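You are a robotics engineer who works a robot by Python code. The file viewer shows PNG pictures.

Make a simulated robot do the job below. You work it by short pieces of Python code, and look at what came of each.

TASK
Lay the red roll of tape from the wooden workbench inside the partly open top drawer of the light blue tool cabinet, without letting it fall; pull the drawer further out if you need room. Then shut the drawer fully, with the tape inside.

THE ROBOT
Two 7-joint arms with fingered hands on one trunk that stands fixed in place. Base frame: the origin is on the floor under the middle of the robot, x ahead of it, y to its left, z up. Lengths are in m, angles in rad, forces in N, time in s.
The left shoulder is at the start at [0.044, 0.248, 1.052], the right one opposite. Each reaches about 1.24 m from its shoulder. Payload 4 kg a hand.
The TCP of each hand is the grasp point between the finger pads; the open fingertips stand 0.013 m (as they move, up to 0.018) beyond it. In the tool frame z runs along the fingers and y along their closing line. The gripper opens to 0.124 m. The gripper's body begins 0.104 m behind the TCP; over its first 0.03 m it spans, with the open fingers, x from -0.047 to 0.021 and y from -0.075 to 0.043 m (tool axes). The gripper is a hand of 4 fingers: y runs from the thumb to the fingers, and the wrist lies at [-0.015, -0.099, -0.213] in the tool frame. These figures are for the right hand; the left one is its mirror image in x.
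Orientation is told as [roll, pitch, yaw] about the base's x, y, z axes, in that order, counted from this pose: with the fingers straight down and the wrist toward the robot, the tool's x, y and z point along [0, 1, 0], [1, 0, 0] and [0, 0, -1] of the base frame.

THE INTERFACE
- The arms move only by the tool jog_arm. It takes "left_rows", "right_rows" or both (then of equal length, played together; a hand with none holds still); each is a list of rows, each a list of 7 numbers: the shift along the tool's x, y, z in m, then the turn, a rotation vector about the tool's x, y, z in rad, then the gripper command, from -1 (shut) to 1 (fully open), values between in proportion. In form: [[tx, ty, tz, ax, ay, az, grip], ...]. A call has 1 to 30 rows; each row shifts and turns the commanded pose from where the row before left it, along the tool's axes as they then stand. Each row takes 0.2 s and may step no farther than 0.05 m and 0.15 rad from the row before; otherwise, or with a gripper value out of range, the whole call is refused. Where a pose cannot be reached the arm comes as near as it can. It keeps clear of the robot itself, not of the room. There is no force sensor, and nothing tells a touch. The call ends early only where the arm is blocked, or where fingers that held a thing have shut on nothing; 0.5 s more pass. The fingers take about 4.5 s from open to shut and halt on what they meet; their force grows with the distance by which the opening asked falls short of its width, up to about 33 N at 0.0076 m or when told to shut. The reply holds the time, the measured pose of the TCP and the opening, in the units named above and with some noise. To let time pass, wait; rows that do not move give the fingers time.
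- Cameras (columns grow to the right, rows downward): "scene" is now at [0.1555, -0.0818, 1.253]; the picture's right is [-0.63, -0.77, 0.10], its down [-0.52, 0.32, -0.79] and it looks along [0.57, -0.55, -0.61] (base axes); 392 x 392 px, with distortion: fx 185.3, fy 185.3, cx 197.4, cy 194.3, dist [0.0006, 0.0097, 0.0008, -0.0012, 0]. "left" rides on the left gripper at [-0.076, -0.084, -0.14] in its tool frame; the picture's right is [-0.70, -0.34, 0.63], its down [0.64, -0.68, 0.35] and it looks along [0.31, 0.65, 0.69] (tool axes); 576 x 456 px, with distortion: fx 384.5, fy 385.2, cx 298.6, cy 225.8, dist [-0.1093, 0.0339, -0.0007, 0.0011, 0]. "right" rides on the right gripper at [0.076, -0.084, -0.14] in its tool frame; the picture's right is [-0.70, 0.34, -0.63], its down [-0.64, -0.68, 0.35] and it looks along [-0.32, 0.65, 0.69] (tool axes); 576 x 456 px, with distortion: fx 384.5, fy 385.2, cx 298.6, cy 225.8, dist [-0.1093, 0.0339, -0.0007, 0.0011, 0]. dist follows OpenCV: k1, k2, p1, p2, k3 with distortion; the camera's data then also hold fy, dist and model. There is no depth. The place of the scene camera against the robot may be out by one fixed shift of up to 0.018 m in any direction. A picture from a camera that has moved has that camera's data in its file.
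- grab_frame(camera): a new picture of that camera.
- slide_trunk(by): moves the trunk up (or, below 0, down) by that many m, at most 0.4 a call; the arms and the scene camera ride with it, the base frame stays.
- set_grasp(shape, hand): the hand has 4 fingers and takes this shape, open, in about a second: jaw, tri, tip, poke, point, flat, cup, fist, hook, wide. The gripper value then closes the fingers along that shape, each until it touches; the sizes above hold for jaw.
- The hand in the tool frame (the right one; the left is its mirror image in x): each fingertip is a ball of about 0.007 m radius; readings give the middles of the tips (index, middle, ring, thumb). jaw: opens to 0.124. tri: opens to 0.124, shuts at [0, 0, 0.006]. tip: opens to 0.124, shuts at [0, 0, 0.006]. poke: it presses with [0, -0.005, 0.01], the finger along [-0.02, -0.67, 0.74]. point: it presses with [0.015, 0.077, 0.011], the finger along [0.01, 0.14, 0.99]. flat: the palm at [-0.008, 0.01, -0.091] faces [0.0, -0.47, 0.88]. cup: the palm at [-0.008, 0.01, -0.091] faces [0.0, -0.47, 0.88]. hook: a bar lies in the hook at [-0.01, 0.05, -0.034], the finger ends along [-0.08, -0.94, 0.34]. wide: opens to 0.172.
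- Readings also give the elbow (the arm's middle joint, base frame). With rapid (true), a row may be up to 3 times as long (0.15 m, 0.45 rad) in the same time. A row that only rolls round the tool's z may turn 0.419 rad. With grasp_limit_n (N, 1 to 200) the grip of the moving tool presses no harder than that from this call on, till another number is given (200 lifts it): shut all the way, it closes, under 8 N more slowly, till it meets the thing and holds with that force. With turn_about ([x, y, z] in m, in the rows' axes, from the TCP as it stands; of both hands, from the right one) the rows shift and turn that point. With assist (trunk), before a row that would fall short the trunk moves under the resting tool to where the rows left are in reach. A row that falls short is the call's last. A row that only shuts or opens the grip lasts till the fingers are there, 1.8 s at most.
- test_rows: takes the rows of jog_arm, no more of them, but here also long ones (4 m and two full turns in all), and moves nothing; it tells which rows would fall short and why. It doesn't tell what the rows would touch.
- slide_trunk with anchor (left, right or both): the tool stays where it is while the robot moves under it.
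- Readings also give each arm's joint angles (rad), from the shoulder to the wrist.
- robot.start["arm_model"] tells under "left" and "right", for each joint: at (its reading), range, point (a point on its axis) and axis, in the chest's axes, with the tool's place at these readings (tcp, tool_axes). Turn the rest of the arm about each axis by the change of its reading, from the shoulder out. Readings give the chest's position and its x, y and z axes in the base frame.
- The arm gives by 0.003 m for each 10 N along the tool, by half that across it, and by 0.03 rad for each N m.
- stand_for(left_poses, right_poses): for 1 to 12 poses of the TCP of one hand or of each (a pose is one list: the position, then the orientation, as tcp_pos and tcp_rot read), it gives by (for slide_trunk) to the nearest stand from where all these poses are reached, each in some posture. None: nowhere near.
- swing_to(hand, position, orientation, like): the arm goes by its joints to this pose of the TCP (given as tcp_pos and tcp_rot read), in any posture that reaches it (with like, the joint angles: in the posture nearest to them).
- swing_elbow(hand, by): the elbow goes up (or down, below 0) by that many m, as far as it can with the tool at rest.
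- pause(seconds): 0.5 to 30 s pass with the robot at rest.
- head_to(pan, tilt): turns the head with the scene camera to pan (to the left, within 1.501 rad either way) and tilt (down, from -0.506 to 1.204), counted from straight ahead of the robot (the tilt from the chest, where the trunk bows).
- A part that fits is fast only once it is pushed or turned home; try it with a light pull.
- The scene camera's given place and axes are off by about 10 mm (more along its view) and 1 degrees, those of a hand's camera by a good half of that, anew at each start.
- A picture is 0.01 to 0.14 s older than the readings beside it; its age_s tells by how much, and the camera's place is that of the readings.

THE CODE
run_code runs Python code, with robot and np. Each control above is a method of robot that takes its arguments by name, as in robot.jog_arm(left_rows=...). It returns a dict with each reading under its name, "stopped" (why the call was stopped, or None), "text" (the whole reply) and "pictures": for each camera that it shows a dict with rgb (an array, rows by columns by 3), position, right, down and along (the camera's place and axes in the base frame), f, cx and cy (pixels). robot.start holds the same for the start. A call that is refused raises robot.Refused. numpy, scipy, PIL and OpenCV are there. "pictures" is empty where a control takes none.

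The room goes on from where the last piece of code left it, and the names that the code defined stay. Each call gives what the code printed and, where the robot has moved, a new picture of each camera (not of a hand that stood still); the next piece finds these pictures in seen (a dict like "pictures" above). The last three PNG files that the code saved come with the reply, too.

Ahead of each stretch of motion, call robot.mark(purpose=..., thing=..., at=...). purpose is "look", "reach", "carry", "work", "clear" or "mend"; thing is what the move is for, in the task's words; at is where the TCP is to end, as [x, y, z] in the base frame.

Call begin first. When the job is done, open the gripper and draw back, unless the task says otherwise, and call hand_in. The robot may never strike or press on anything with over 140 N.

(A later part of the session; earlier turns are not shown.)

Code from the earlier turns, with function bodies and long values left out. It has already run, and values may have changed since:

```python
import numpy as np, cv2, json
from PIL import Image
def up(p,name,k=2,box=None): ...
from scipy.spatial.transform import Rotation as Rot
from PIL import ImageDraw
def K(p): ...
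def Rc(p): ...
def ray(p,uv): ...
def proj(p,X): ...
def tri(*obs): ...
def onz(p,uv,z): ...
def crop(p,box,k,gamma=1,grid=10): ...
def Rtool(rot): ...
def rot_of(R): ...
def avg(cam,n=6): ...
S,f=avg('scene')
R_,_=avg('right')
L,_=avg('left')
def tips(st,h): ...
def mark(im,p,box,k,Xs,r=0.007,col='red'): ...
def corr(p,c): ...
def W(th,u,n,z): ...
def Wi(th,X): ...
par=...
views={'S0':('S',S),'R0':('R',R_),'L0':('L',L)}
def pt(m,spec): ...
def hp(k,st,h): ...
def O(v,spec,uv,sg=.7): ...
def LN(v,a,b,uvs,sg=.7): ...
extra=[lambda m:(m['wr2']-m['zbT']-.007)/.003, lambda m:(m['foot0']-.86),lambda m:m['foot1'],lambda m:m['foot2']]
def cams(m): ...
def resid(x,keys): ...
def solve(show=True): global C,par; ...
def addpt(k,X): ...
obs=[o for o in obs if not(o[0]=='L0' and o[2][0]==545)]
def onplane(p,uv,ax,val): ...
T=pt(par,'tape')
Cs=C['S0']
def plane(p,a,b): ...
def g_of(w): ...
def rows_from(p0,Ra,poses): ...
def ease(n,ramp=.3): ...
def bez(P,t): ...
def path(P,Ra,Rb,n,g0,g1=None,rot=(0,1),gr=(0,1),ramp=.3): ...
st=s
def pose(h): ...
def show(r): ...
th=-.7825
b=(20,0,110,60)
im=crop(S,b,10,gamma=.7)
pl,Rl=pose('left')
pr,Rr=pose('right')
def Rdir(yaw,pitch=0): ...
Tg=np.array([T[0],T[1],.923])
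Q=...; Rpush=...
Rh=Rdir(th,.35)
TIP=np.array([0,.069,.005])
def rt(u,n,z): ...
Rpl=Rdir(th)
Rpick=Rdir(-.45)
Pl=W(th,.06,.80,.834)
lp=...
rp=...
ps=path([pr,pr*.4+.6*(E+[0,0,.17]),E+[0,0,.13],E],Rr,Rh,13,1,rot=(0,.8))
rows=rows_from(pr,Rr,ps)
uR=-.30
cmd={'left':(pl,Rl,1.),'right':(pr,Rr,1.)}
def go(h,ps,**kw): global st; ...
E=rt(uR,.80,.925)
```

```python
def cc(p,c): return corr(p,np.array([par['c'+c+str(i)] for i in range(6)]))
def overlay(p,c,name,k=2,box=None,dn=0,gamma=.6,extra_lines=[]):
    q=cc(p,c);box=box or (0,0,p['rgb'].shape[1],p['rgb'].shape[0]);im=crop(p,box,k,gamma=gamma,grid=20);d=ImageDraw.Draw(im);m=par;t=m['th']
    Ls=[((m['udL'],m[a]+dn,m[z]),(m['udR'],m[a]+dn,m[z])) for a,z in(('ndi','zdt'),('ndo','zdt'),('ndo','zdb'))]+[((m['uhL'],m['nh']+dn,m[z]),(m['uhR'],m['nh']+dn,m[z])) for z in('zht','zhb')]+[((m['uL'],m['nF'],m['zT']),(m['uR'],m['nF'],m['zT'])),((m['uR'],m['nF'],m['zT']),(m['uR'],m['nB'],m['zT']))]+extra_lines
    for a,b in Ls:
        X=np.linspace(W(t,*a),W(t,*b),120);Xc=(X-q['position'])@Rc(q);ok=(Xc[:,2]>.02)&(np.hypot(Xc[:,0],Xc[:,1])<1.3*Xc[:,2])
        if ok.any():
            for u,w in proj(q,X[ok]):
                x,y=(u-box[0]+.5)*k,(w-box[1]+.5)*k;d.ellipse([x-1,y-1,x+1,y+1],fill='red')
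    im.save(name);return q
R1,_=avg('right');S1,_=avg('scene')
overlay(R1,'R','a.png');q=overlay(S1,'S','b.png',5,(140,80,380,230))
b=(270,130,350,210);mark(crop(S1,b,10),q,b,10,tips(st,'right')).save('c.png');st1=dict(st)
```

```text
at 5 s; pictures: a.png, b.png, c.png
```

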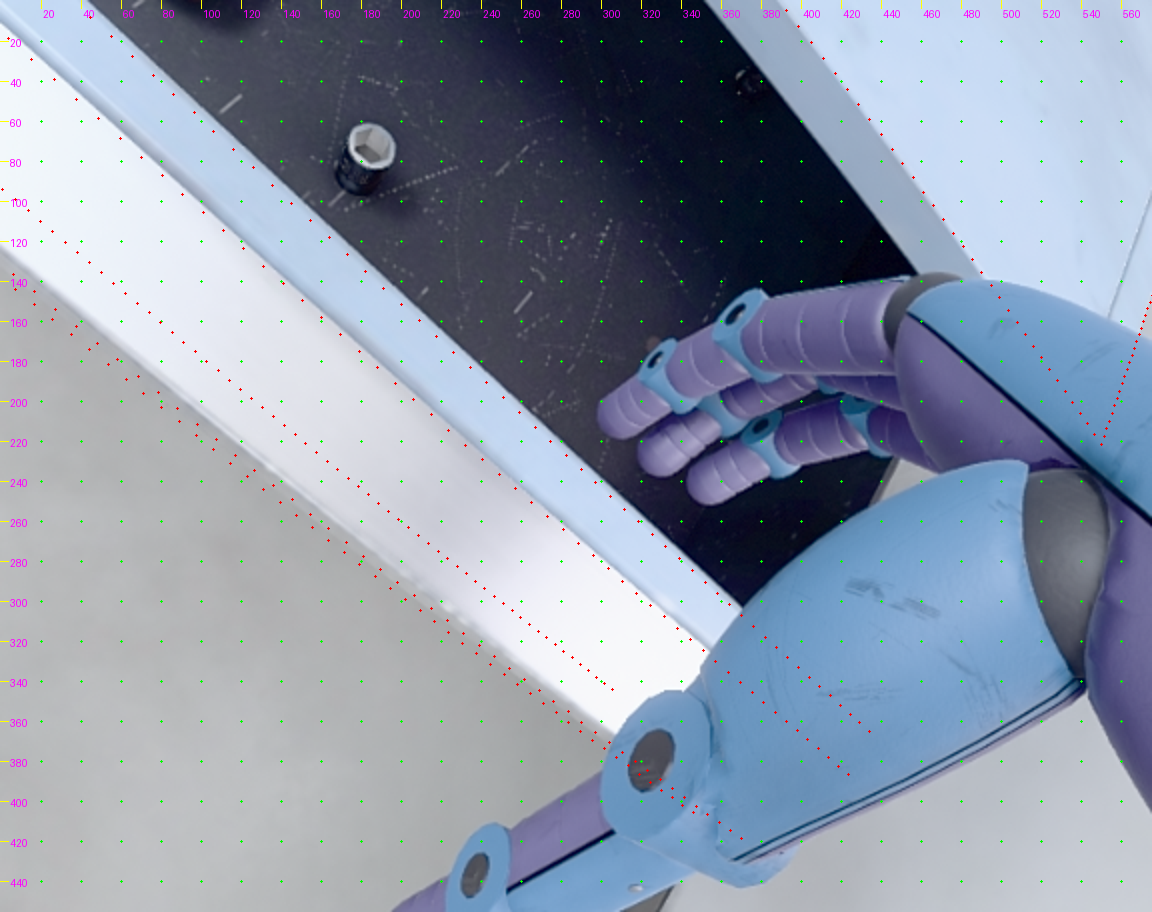

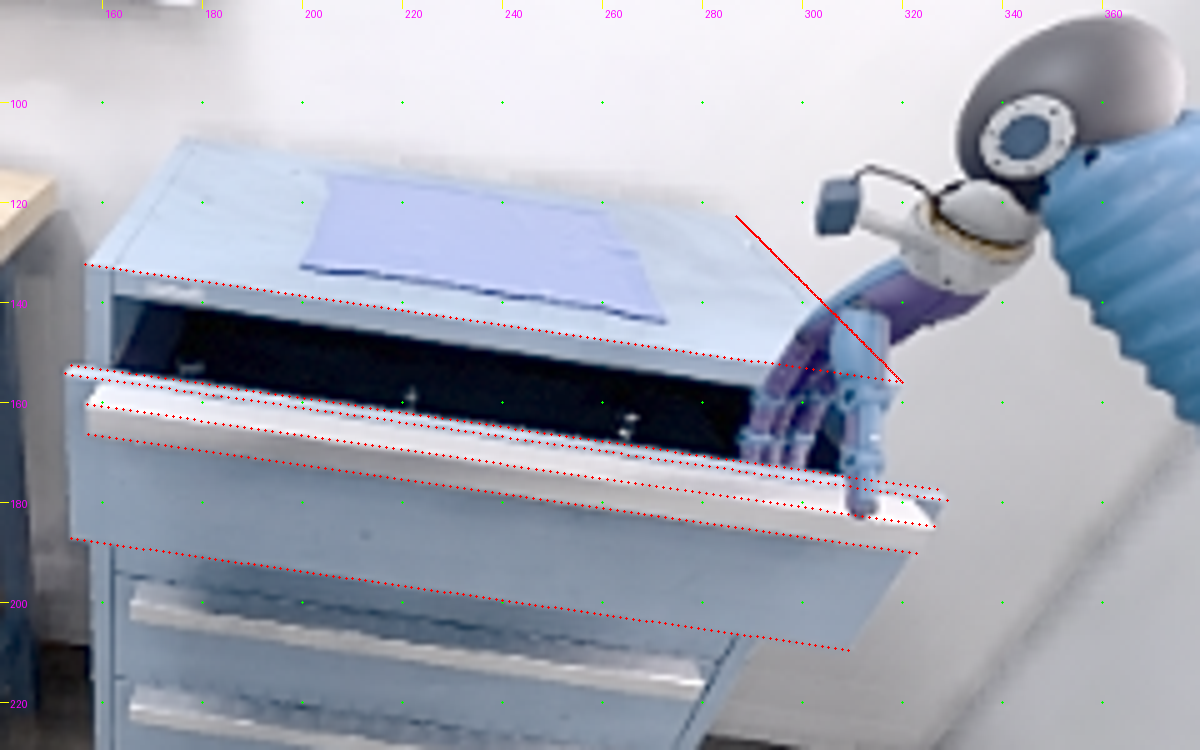

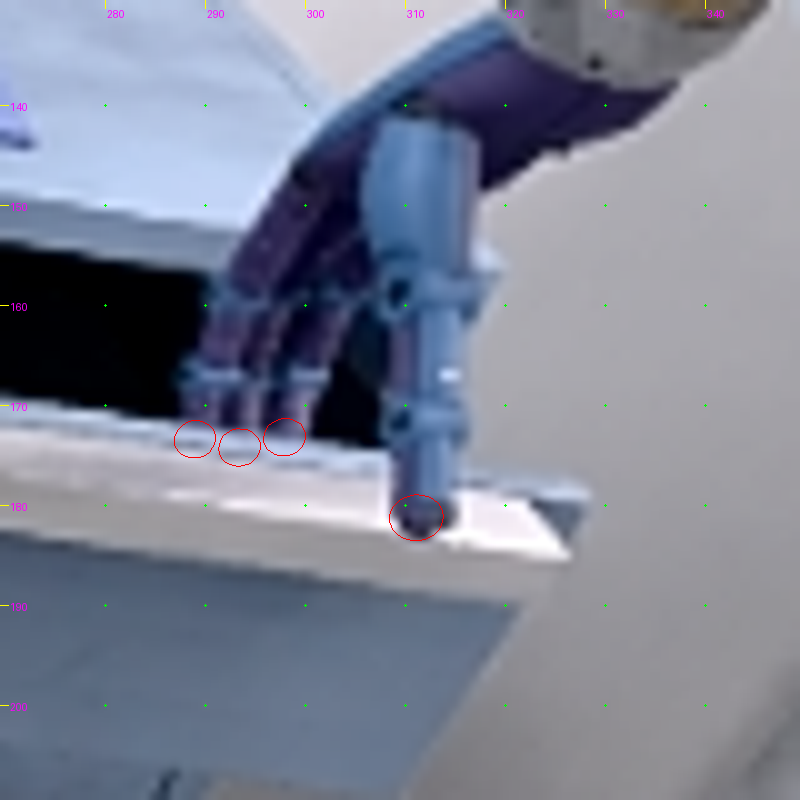

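```python
E2=rt(uR,.70,.924)
ps=path([E,E2],Rh,Rh,11,1,ramp=.4)
t=robot.test_rows(right_rows=rows_from(E,Rh,ps))['text'];print(t)
if t.startswith('every row'):
    robot.mark(purpose='work',thing='top drawer of the tool cabinet',at=E2.tolist())
    r=go('right',ps)
    R2,_=avg('right');S2,_=avg('scene');st2=dict(st)
    overlay(R2,'R','a.png',dn=-.08);q=overlay(S2,'S','b.png',5,(130,80,380,250),dn=-.08)
```

```text
every row is in reach
right fingertips at the last pose, as now bent (base frame): [[0.288, -0.7, 0.926], [0.276, -0.712, 0.926], [0.266, -0.726, 0.93], [0.192, -0.615, 0.977]]
stopped None t 7.6 pos [ 0.239  -0.6622  0.9543] room [-0.3011  0.6364  0.9543] err [-0.0011 -0.0004  0.0019] roterr [-0.0029 -0.0056 -0.0052]
width 0.1234 tips [[0.0076, 0.0688, 0.0047], [-0.0091, 0.0684, 0.0046], [-0.026, 0.07, 0.0011], [0.0006, -0.069, 0.001]]
tips room [[-0.2937682124779557, 0.6995975457237259, 0.9266865025998808], [-0.3104666165257719, 0.6991682946933688, 0.9268841027234026], [-0.3273854501385556, 0.7017674400294412, 0.929607613822134], [-0.3001973532072494, 0.5710836984970946, 0.9766303432661031]]
joints [-0.88, 0.97, 1.669, 2.339, 1.463, -1.972, 0.855] elbow [-0.1834, -0.6971, 0.9234] chest [0.0074, -0.0048, 1.0573]
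at 8 s; pictures: scene, right, a.png, b.png
```

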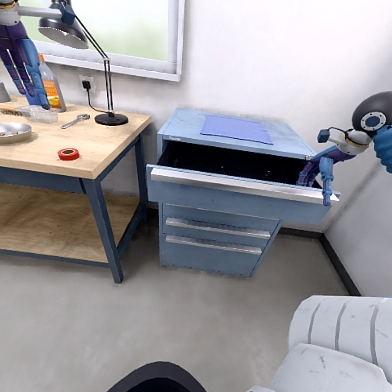

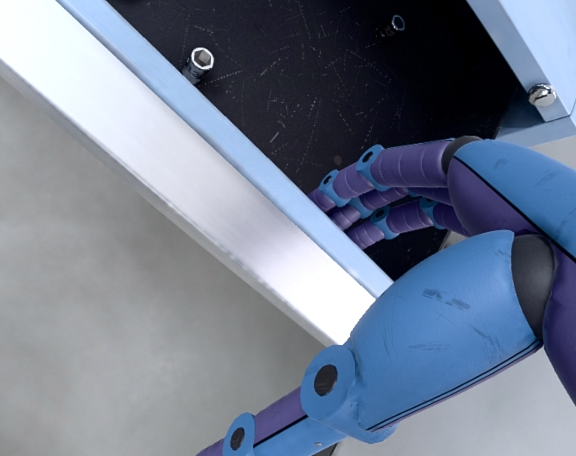

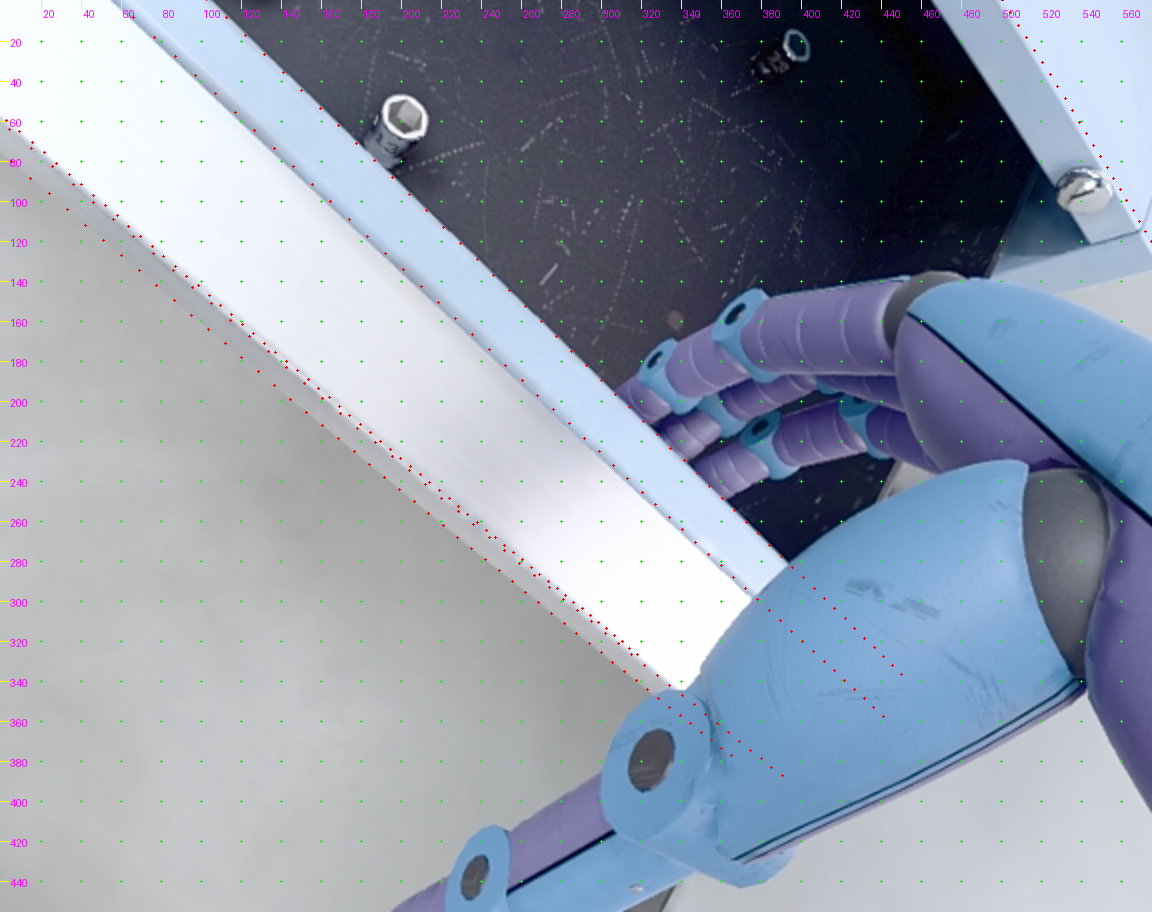

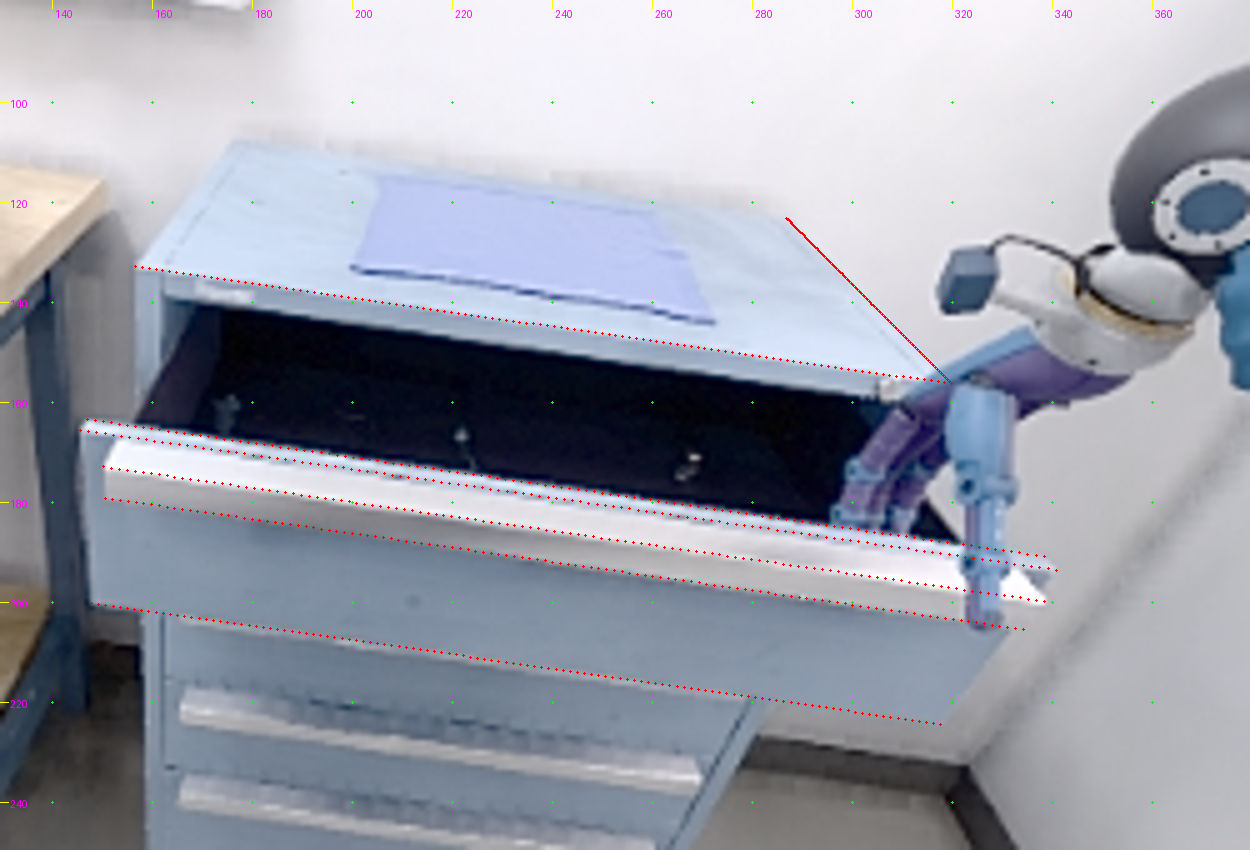

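```python
H=np.array([T[0],T[1],.975])
ps=path([pl,H+[-.03,.008,.09],H],Rl,Rpick,8,1,g_of(.09),gr=(0,.8))
t=robot.test_rows(left_rows=rows_from(pl,Rl,ps))['text'];print(t)
if t.startswith('every row'):
    robot.mark(purpose='reach',thing='red roll of tape',at=[float(T[0]),float(T[1]),.922])
    r=go('left',ps)
    L3,_=avg('left');S3,_=avg('scene');st3=dict(st)
    def tapeov(p,c,T,name,k=5,half=90,h=.019,rad=.031,gamma=1):
        q=cc(p,c);u,v=proj(q,T)[0].astype(int);b=(u-half,v-half,u+half,v+half);im=crop(p,b,k,grid=20,gamma=gamma);d=ImageDraw.Draw(im)
        for r_,h_ in[(rad,0),(rad,h),(.0167,0)]:
            uv=proj(q,[T+[r_*np.cos(t),r_*np.sin(t),-h_] for t in np.linspace(0,6.283,50)]);d.line([((u-b[0]+.5)*k,(w-b[1]+.5)*k) for u,w in uv],fill='blue')
        mark(im,q,b,k,tips(st,'left'),col='lime').save(name)
    tapeov(L3,'L',T,'a.png',4,130);tapeov(S3,'S',T,'b.png',12,40)
```

```text
every row is in reach
left fingertips at the last pose, as now bent (base frame): [[0.948, -0.198, 0.971], [0.955, -0.183, 0.971], [0.964, -0.168, 0.976], [0.827, -0.131, 0.975]]
stopped None t 10.6 pos [ 0.8901 -0.1599  0.9753] room [0.5142 0.744  0.9753] err [-0.0005  0.0016  0.0003] roterr [0.0036 0.0005 0.001 ]
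width 0.09 tips [[-0.0077, 0.0514, 0.0055], [0.0083, 0.0521, 0.0049], [0.0247, 0.053, -0.0003], [-0.0005, -0.0536, 0.0059]]
tips room [[0.5237375574828449, 0.79502805485355, 0.9696741358993114], [0.5390837973576049, 0.7904536876398441, 0.9703207318322528], [0.5548634395745281, 0.7859505730218403, 0.9755680978613208], [0.4961697996067499, 0.6934554681584773, 0.9695057382837063]]
joints [1.618, 0.115, -1.084, 1.279, 0.937, -1.442, 0.572] elbow [0.5619, 0.2785, 1.0096] chest [0.008, -0.0059, 1.0577]
at 11 s; pictures: scene, left, a.png, b.png
```

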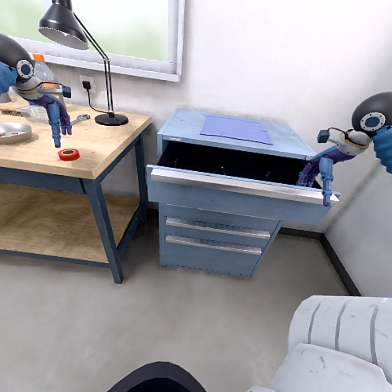

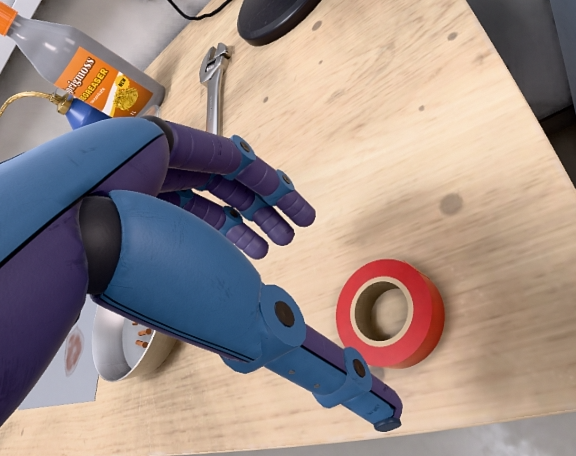

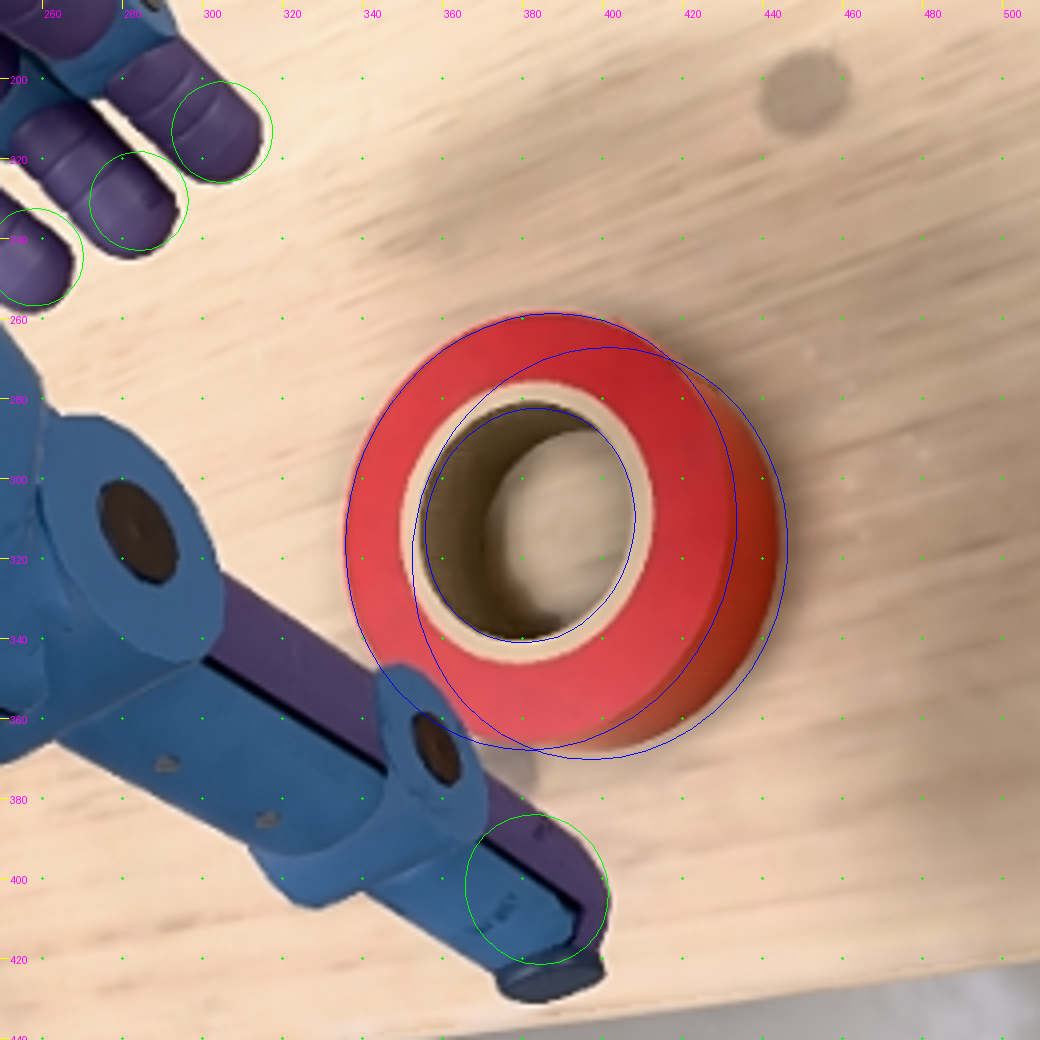

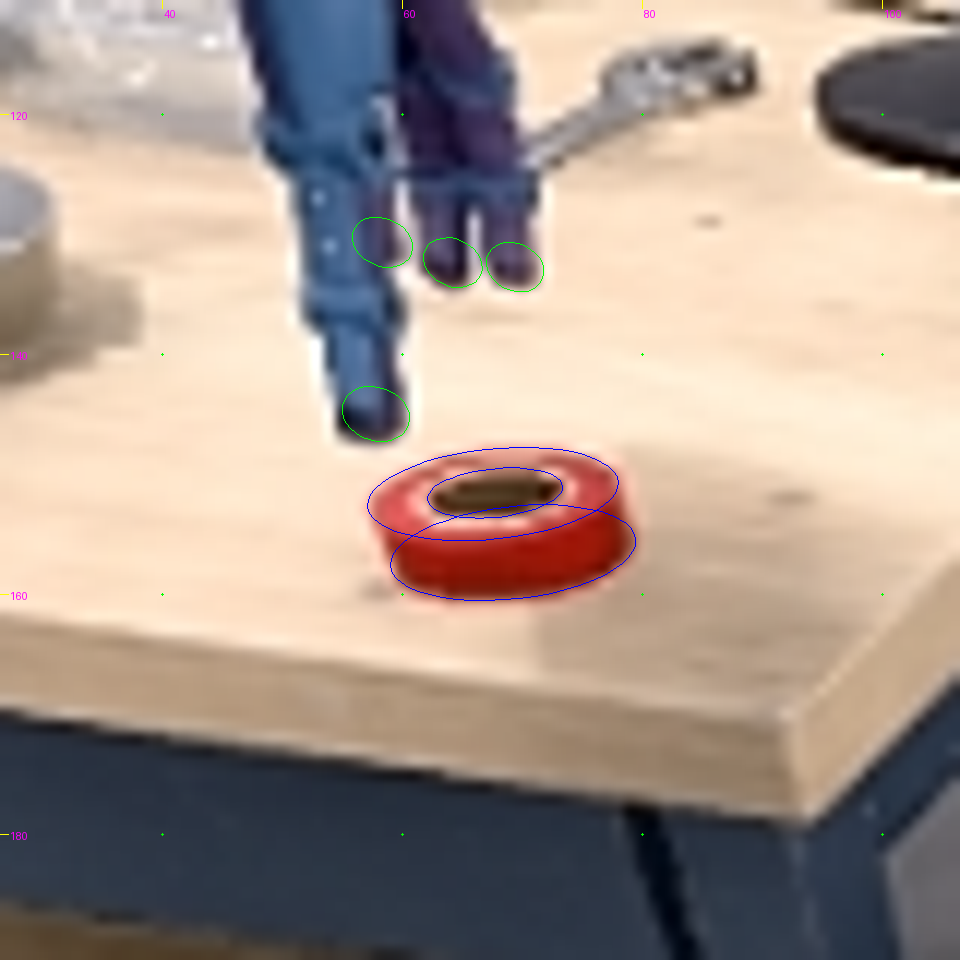

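```python
def blob(p,uv,r=6):
    u,v=int(round(uv[0])),int(round(uv[1]));a=np.asarray(p['rgb'],float).mean(2)[v-r:v+r+1,u-r:u+r+1]
    bg=np.median(np.r_[a[0],a[-1],a[:,0],a[:,-1]]);w=np.clip(bg-a-.35*(bg-a.min()),0,None);yy,xx=np.mgrid[-r:r+1,-r:r+1]
    return (u+(w*xx).sum()/w.sum(),v+(w*yy).sum()/w.sum())
views.update(L3=('L',L3),S3=('S',S3),R1=('R',R1),R2=('R',R2),S1=('S',S1))
O('L3','tape',(381,310.8))
O('L3','sa',blob(L3,(452,36),8));O('L3','sb',blob(L3,(422,108)))
for k,a,b,ra in[('sd',(481.5,179.5),(450.5,203.5),15),('se',(443,36),(317,68),5),('sf',(391.7,48),(266,99),6)]:
    a=blob(L,a,min(ra,10));b=blob(L3,b,ra);addpt(k,onz(C['L0'],a,.9));O('L0',k,a);O('L3',k,b);extra.append(lambda m,k=k:(m[k+'2']-m['zbT'])/.001)
    print(k,tri((cc(L,'L'),a),(cc(L3,'L'),b)))
t3=tips(st3,'left')
for X,uv in zip(t3,[(303,214),(281.8,232.5),(256.2,246),(383.5,403)]):O('L3',X,uv,1.5)
for X,uv in zip(t3[[0,1,3]],[(69,132.2),(63.7,132.3),(57.3,145)]):O('S3',X,uv,.8)
O('S1',tips(st1,'right')[3],(311.5,181),.8)
LN('R1',('th','udL','ndi','zdt'),('th','udR','ndi','zdt'),[(42,0),(371,303)],1.5)
LN('R1',('th','uL','nF','zT'),('th','uR','nF','zT'),[(391,0),(490,137)],1.5)
LN('R2',('th','uL','nF','zT'),('th','uR','nF','zT'),[(496.5,0),(567.5,114.5)],1.5)
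obs=[o for o in obs if not(o[0]=='R0' and o[2][0] in(66,60.5))]
solve();T=pt(par,'tape');print(T)
```

```text
sd (array([ 0.8979, -0.2387,  0.8956]), [0.0003, 0.0003])
se (array([ 1.0954, -0.3339,  0.8976]), [0.0009, 0.0009])
sf (array([ 1.1454, -0.2829,  0.9024]), [0.0003, 0.0003])
rms 0.43863141227692454
th=-0.7863±0.0023; thb=-0.7826±0.0038; uL=0.2423±0.0027; uR=-0.4383±0.0045; nF=0.9118±0.0024; nB=1.3716±0.0157; zT=0.9676±0.0019; udL=0.2175±0.0025; udR=-0.4149±0.0037; ndo=0.7616±0.0012; ndi=0.7764±0.0012; zdt=0.9450±0.0019; zdb=0.8007±0.0030; uhL=0.1930±0.0023; uhR=-0.3913±0.0034; nh=0.7277±0.0012; zht=0.9419±0.0018; zhb=0.9190±0.0022; ubR=0.3935±0.0034; nbF=0.6708±0.0020; nbB=1.3720±0.0057; zbT=0.9001±0.0015; zbB=0.8698±0.0021; tape0=0.8910±0.0023; tape1=-0.1623±0.0006; tape2=0.9205±0.0036; wr0=1.1939±0.0053; wr1=-0.2064±0.0015; wr2=0.9061±0.0032; foot0=0.8600±1.0000; foot1=0.0000±1.0000; foot2=-0.0000±1.0000; d10=0.0145±0.0013; d11=-0.0441±0.0010; d12=-0.0609±0.0016; d20=0.0102±0.0011; d21=-0.0594±0.0008; d22=-0.0235±0.0019; i10=0.0172±0.0054; i11=0.0683±0.0149; i12=-0.0177±0.0117; r10=-0.0162±0.0080; r11=0.0702±0.0139; r12=-0.0258±0.0101; i20=0.0184±0.0050; i21=0.0638±0.0135; i22=-0.0470±0.0083; sc0=0.0035±0.0031; sc1=-0.0566±0.0015; sc2=-0.0526±0.0038; cS0=0.0089±0.0024; cS1=-0.0000±0.0020; cS2=0.0002±0.0014; cS3=-0.0045±0.0031; cS4=0.0167±0.0033; cS5=-0.0002±0.0019; cR0=0.0001±0.0005; cR1=-0.0022±0.0006; cR2=0.0018±0.0011; cR3=-0.0098±0.0022; cR4=0.0077±0.0019; cR5=-0.0042±0.0019; cL0=-0.0034±0.0007; cL1=0.0074±0.0008; cL2=-0.0033±0.0011; cL3=-0.0020±0.0032; cL4=-0.0050±0.0026; cL5=-0.0061±0.0036; sa0=0.9596±0.0016; sa1=-0.3631±0.0013; sa2=0.9000±0.0015; sb0=0.9528±0.0015; sb1=-0.2998±0.0010; sb2=0.9001±0.0016; sd0=0.8958±0.0012; sd1=-0.2385±0.0008; sd2=0.9000±0.0018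; se0=1.0937±0.0027; se1=-0.3335±0.0015; se2=0.8999±0.0018; sf0=1.1498±0.0030; sf1=-0.2843±0.0014; sf2=0.9002±0.0018
[ 0.891  -0.1623  0.9205]
at 11 s; pictures: none, as the robot has not moved
```

```python
T=onz(C['L3'],(381,310.8),.919);print(T)
Tg=np.array([T[0],T[1],.916])-Rpick[:,0]*.003
robot.mark(purpose='reach',thing='red roll of tape',at=Tg.tolist())
ps=path([H,Tg],Rpick,Rpick,5,g_of(.09),g_of(.08),ramp=.4)
ps+=[(Tg,Rpick,g_of(.08)),(Tg,Rpick,-1)]
r=go('left',ps,grasp_limit_n=15)
L4,_=avg('left');S4,_=avg('scene');st4=dict(st)
tapeov(L4,'L',T,'a.png',4,130);tapeov(S4,'S',T,'b.png',12,40)
```

```text
[ 0.8918 -0.1622  0.919 ]
stopped None t 14.1 pos [ 0.8895 -0.1655  0.917 ] room [0.5098 0.7475 0.917 ] err [-0.0009 -0.0006  0.001 ] roterr [0.0036 0.0005 0.001 ]
width 0.0612 tips [[-0.0084, 0.0363, 0.0048], [0.0089, 0.0378, 0.0041], [0.0253, 0.0332, 0.0], [0.0003, -0.0376, 0.0077]]
tips room [[0.513737303121566, 0.7845140223107867, 0.9121022313365373], [0.5305735763670568, 0.780270314135476, 0.9128511266068967], [0.5445551831690969, 0.7705670876721873, 0.917009499778617], [0.49777297801411313, 0.7118296443166697, 0.9093761499966163]]
joints [1.55, 0.12, -1.105, 1.299, 0.888, -1.398, 0.59] elbow [0.5595, 0.2795, 0.9747] chest [0.0078, -0.0057, 1.0578]
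at 14 s; pictures: scene, left, a.png, b.png
```

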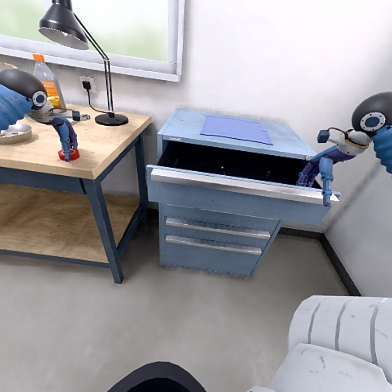

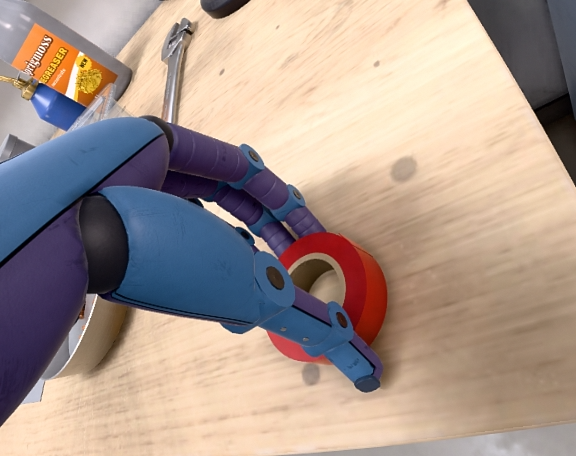

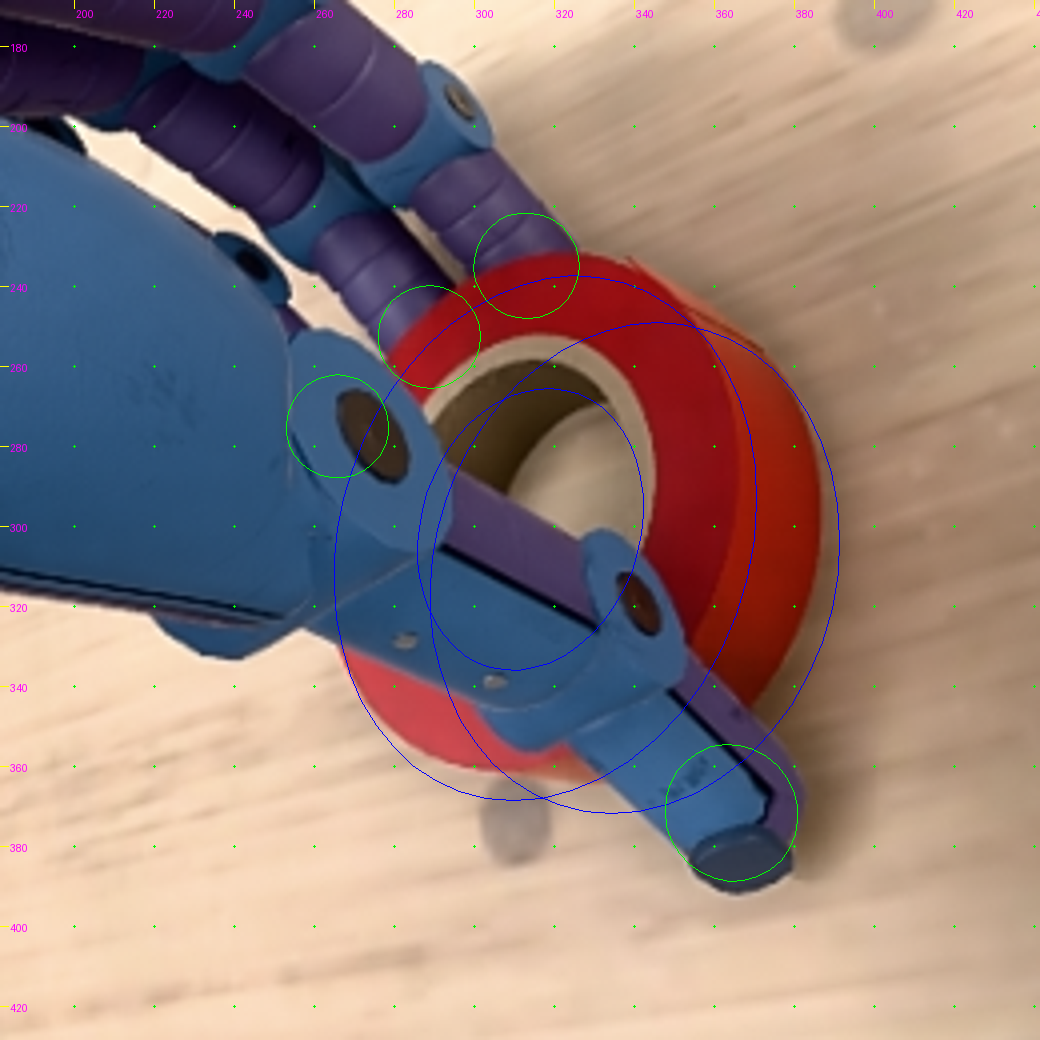

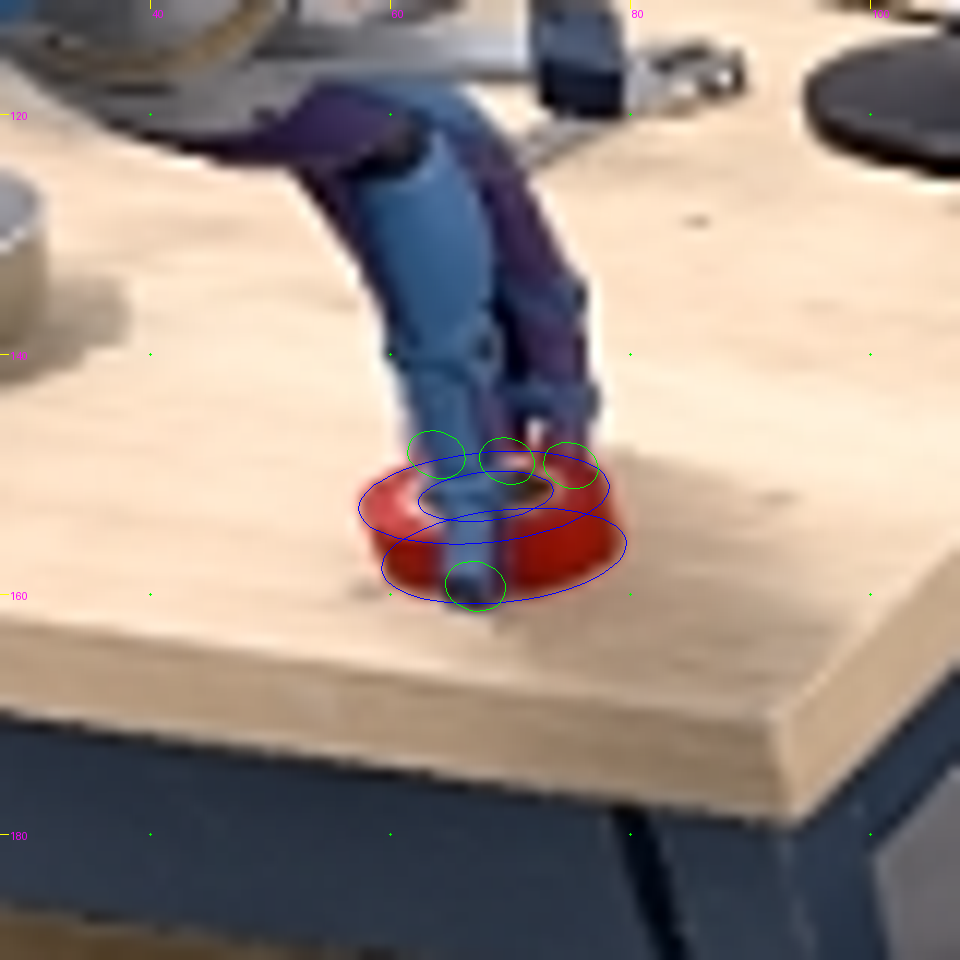

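```python
th=-.785
Rpl=Rdir(th);Hv=W(th,.06,.803,.985)
ps=path([Tg,Tg+[0,0,.14],Hv+[0,0,.08],Hv],Rpick,Rpl,17,-1,rot=(.05,.95))
rows=rows_from(Tg,Rpick,ps);print(np.array([Wi(th,q) for q,_,_ in ps]),np.linalg.norm(np.array(rows)[:,:3],axis=1).max())
t=robot.test_rows(left_rows=rows)['text'];print(t)
if t.startswith('every row'):
    robot.mark(purpose='carry',thing='red roll of tape',at=W(th,.06,.803,.83).tolist())
    r=go('left',ps)
    L5,_=avg('left',10);S5,_=avg('scene');st5=dict(st)
    overlay(L5,'L','a.png',dn=-.082,gamma=.5);overlay(S5,'S','b.png',5,(110,60,350,240),dn=-.082)
```

```text
[[0.5125 0.7465 0.922 ]
 [0.5084 0.747  0.9389]
 [0.4939 0.7488 0.9618]
 [0.4674 0.7521 0.9835]
 [0.4333 0.7564 1.0008]
 [0.3966 0.761  1.0135]
 [0.3588 0.7657 1.0227]
 [0.3205 0.7705 1.0292]
 [0.2818 0.7753 1.0334]
 [0.243  0.7801 1.0354]
 [0.2041 0.785  1.0353]
 [0.1653 0.7898 1.0327]
 [0.1275 0.7946 1.027 ]
 [0.0946 0.7987 1.0178]
 [0.0709 0.8016 1.0049]
 [0.0609 0.8029 0.9909]
 [0.06   0.803  0.985 ]] 0.03917580579380353
every row is in reach
left fingertips at the last pose, as now bent (base frame): [[0.628, -0.556, 0.982], [0.642, -0.545, 0.982], [0.65, -0.53, 0.987], [0.582, -0.498, 0.98]]
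stopped None t 18.6 pos [ 0.6082 -0.5232  0.9862] room [0.0598 0.8    0.9862] err [-0.0022  0.0019  0.0012] roterr [-0.0028  0.0028 -0.003 ]
width 0.061 tips [[-0.0084, 0.0363, 0.0048], [0.0089, 0.0378, 0.0041], [0.0255, 0.0331, 0.0], [0.0003, -0.0376, 0.0077]]
tips room [[0.051257538020533844, 0.8363190593515804, 0.9814336383103488], [0.06855562175808289, 0.8378709605085015, 0.9820644328948895], [0.08518591412023063, 0.8332208303851819, 0.9860980002719998], [0.06016752902155248, 0.7624454568535264, 0.9784988616031178]]
joints [2.016, -0.33, -1.553, 1.223, 1.361, -1.133, 0.878] elbow [0.5036, 0.0467, 1.1853] chest [0.0079, -0.0071, 1.0562]
at 19 s; pictures: scene, left, a.png, b.png
```

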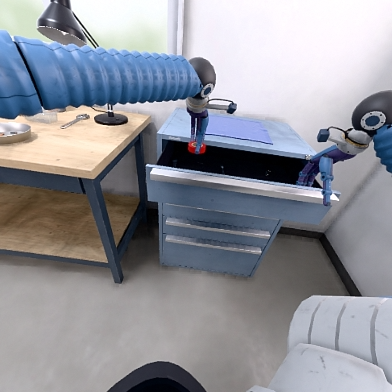

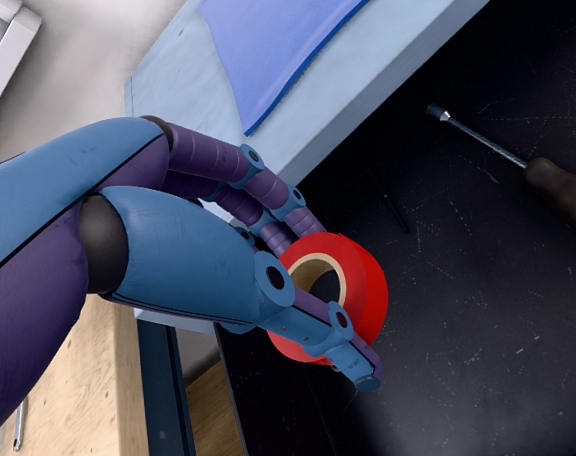

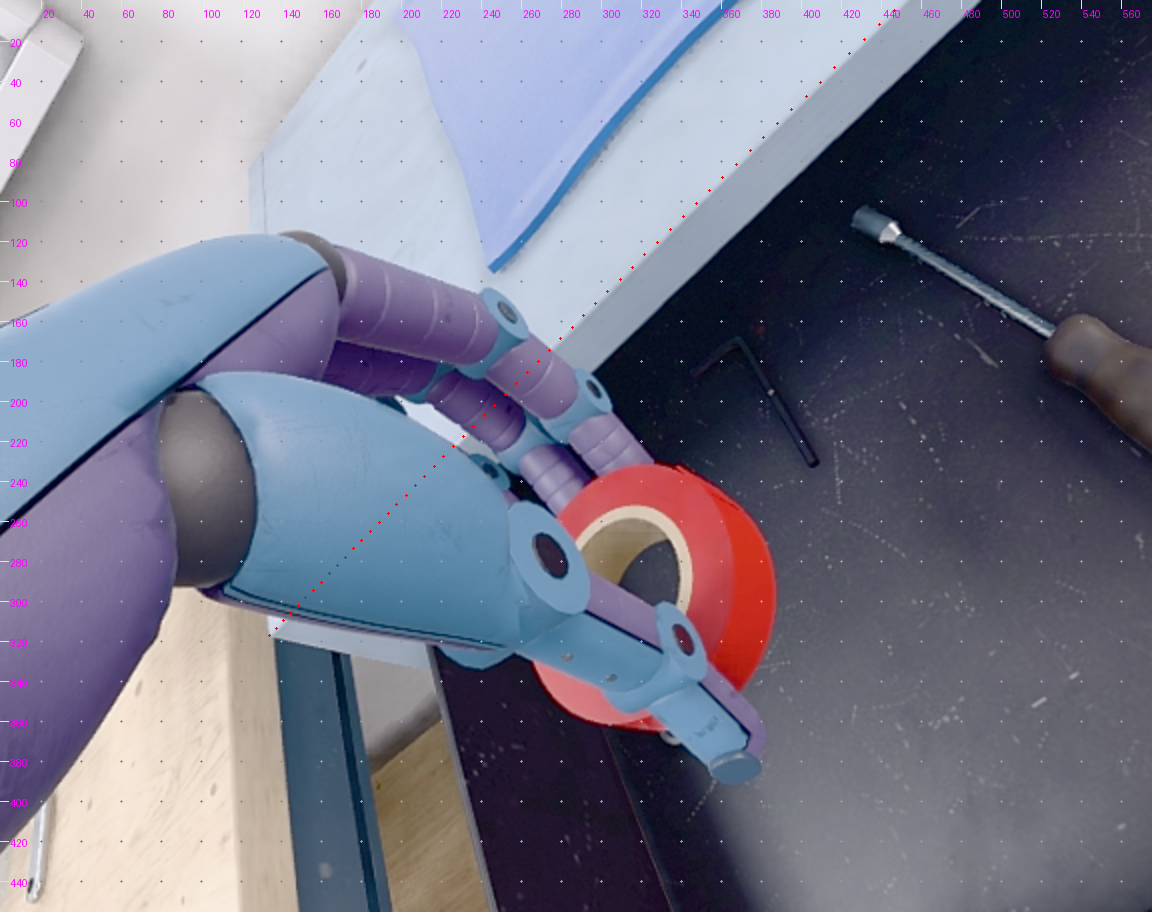

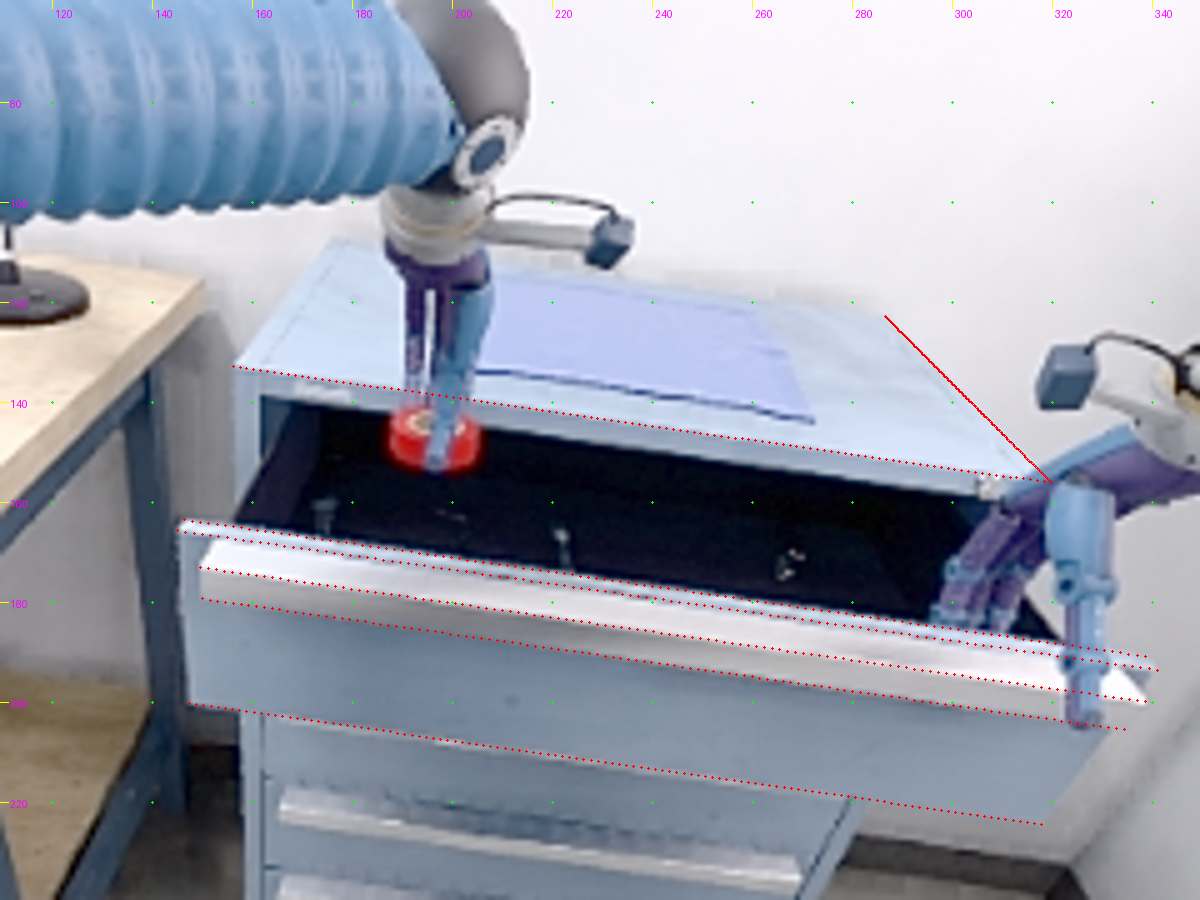

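```python
qL5=cc(L5,'L');qR0=dict(cc(R_,'R'));qR0['position']=qR0['position']+W(th,0,-.082,0)
print('hex end',[Wi(th,x) if i==0 else x for i,x in enumerate(tri((qL5,(407,231)),(qR0,(277,274.3))))])
print('scratch',[Wi(th,x) if i==0 else x for i,x in enumerate(tri((qL5,(345,409)),(qR0,(205.5,197.5))))])
print('scratch2',[Wi(th,x) if i==0 else x for i,x in enumerate(tri((qL5,(450,202)),(qR0,(282,302.7))))])
for a,b,c in[((304,367),(200,182.7),(265,186)),((336,452),(200,182.7),(265,186))]:
    o2,n2=plane(qR0,b,c);o1,d1=ray(qL5,a);print('floor line',Wi(th,o1+d1*((o2-o1)@n2)/(d1@n2)))
def ortho(q,z,u=(-.15,.22),n=(.69,1.0),res=.0005):
    us=np.arange(u[1],u[0],-res);ns=np.arange(n[1],n[0],-res);U,N=np.meshgrid(us,ns)
    X=W(th,U.ravel(),N.ravel(),np.full(U.size,z)).T;uv=proj(q,X).reshape(*U.shape,2).astype(np.float32)
    return cv2.remap(np.asarray(q['rgb'],np.float32),uv[...,0],uv[...,1],cv2.INTER_CUBIC)
def gam(a,g=.45): return (np.clip(a/255,0,1)**g*255).astype(np.uint8)
ims=[]
for q in(qL5,qR0):
    a=gam(ortho(q,.81)).copy();cv2.circle(a,(int((.22-.06)/.0005),int((1-.803)/.0005)),62,(255,255,0),1);ims.append(a)
Image.fromarray(np.hstack(ims)).save('a.png')
```

```text
hex end [array([0.0384, 0.9122, 0.8048]), [0.0007, 0.0007]]
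scratch [array([0.1778, 0.8057, 0.8044]), [0.0004, 0.0004]]
scratch2 [array([-0.0099,  0.9034,  0.8103]), [0.0001, 0.0001]]
floor line [0.2063 0.8654 0.7993]
floor line [0.206  0.7783 0.8004]
at 19 s; pictures: a.png
```

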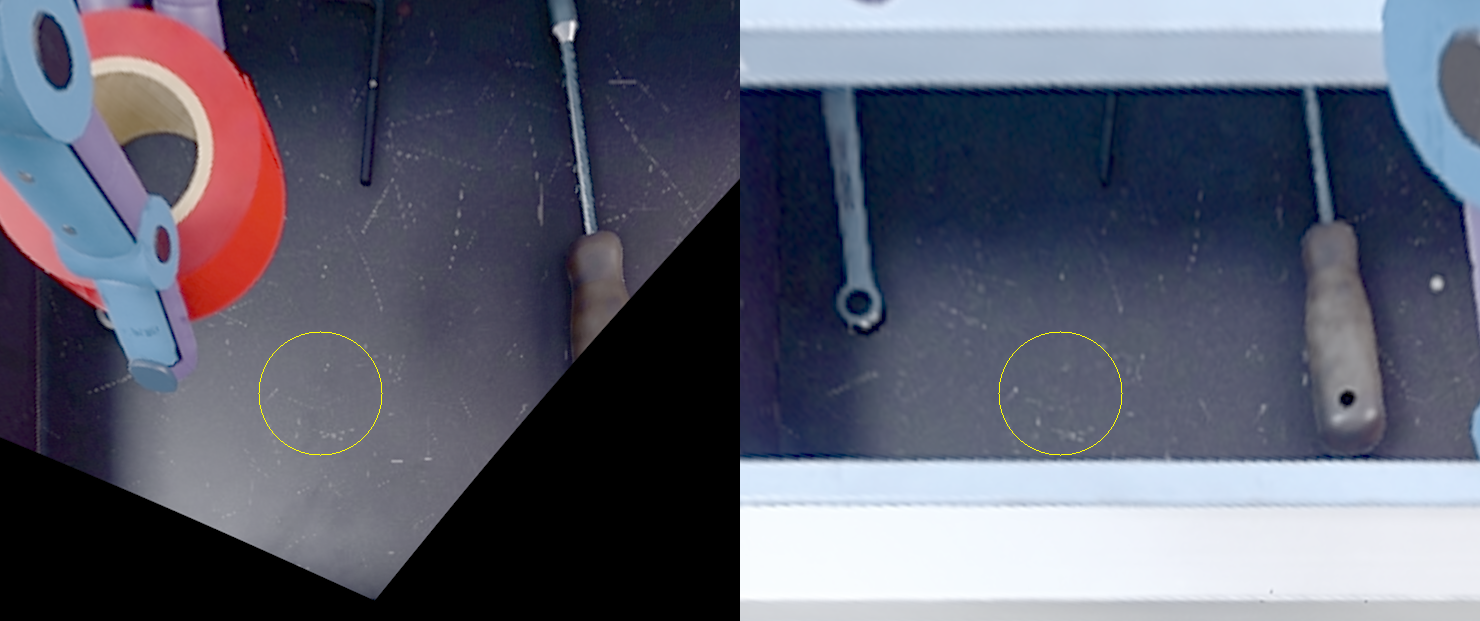

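```python
H2=W(th,.06,.81,.85)
ps=path([Hv,H2],Rpl,Rpl,7,-1,ramp=.4)
t=robot.test_rows(left_rows=rows_from(Hv,Rpl,ps+[(H2-[0,0,.035],Rpl,-1)]))['text'];print(t)
if t.startswith('every row'):
    robot.mark(purpose='carry',thing='red roll of tape',at=W(th,.06,.81,.822).tolist())
    r=go('left',ps)
    L6,_=avg('left',10);st6=dict(st);qL6=cc(L6,'L')
    Image.fromarray(np.hstack([gam(ortho(q,.806)) for q in(qL5,qL6)])).save('a.png')
```

```text
every row is in reach
left fingertips at the last pose, as now bent (base frame): [[0.633, -0.561, 0.812], [0.647, -0.55, 0.812], [0.655, -0.534, 0.817], [0.587, -0.503, 0.81]]
stopped None t 20.5 pos [ 0.6147 -0.5296  0.8522] room [0.0599 0.8092 0.8522] err [-0.0007  0.0005  0.0022] roterr [-0.0007  0.0035 -0.003 ]
width 0.0585 tips [[-0.0084, 0.0363, 0.0048], [0.0089, 0.0378, 0.0041], [0.0264, 0.0326, 0.0013], [-0.0008, -0.0369, 0.0057]]
tips room [[0.05132941619045067, 0.8454311564647459, 0.8473526311601375], [0.06862685660549456, 0.8469843488905058, 0.8479977267937964], [0.0861506825160781, 0.8418424025219298, 0.8507556087706493], [0.059146252575020264, 0.7722525784447197, 0.8465762369923256]]
joints [1.794, -0.342, -1.59, 1.239, 1.134, -1.112, 0.918] elbow [0.5227, 0.0377, 1.0807] chest [0.0082, -0.0073, 1.0561]
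at 21 s; pictures: scene, left, a.png
```

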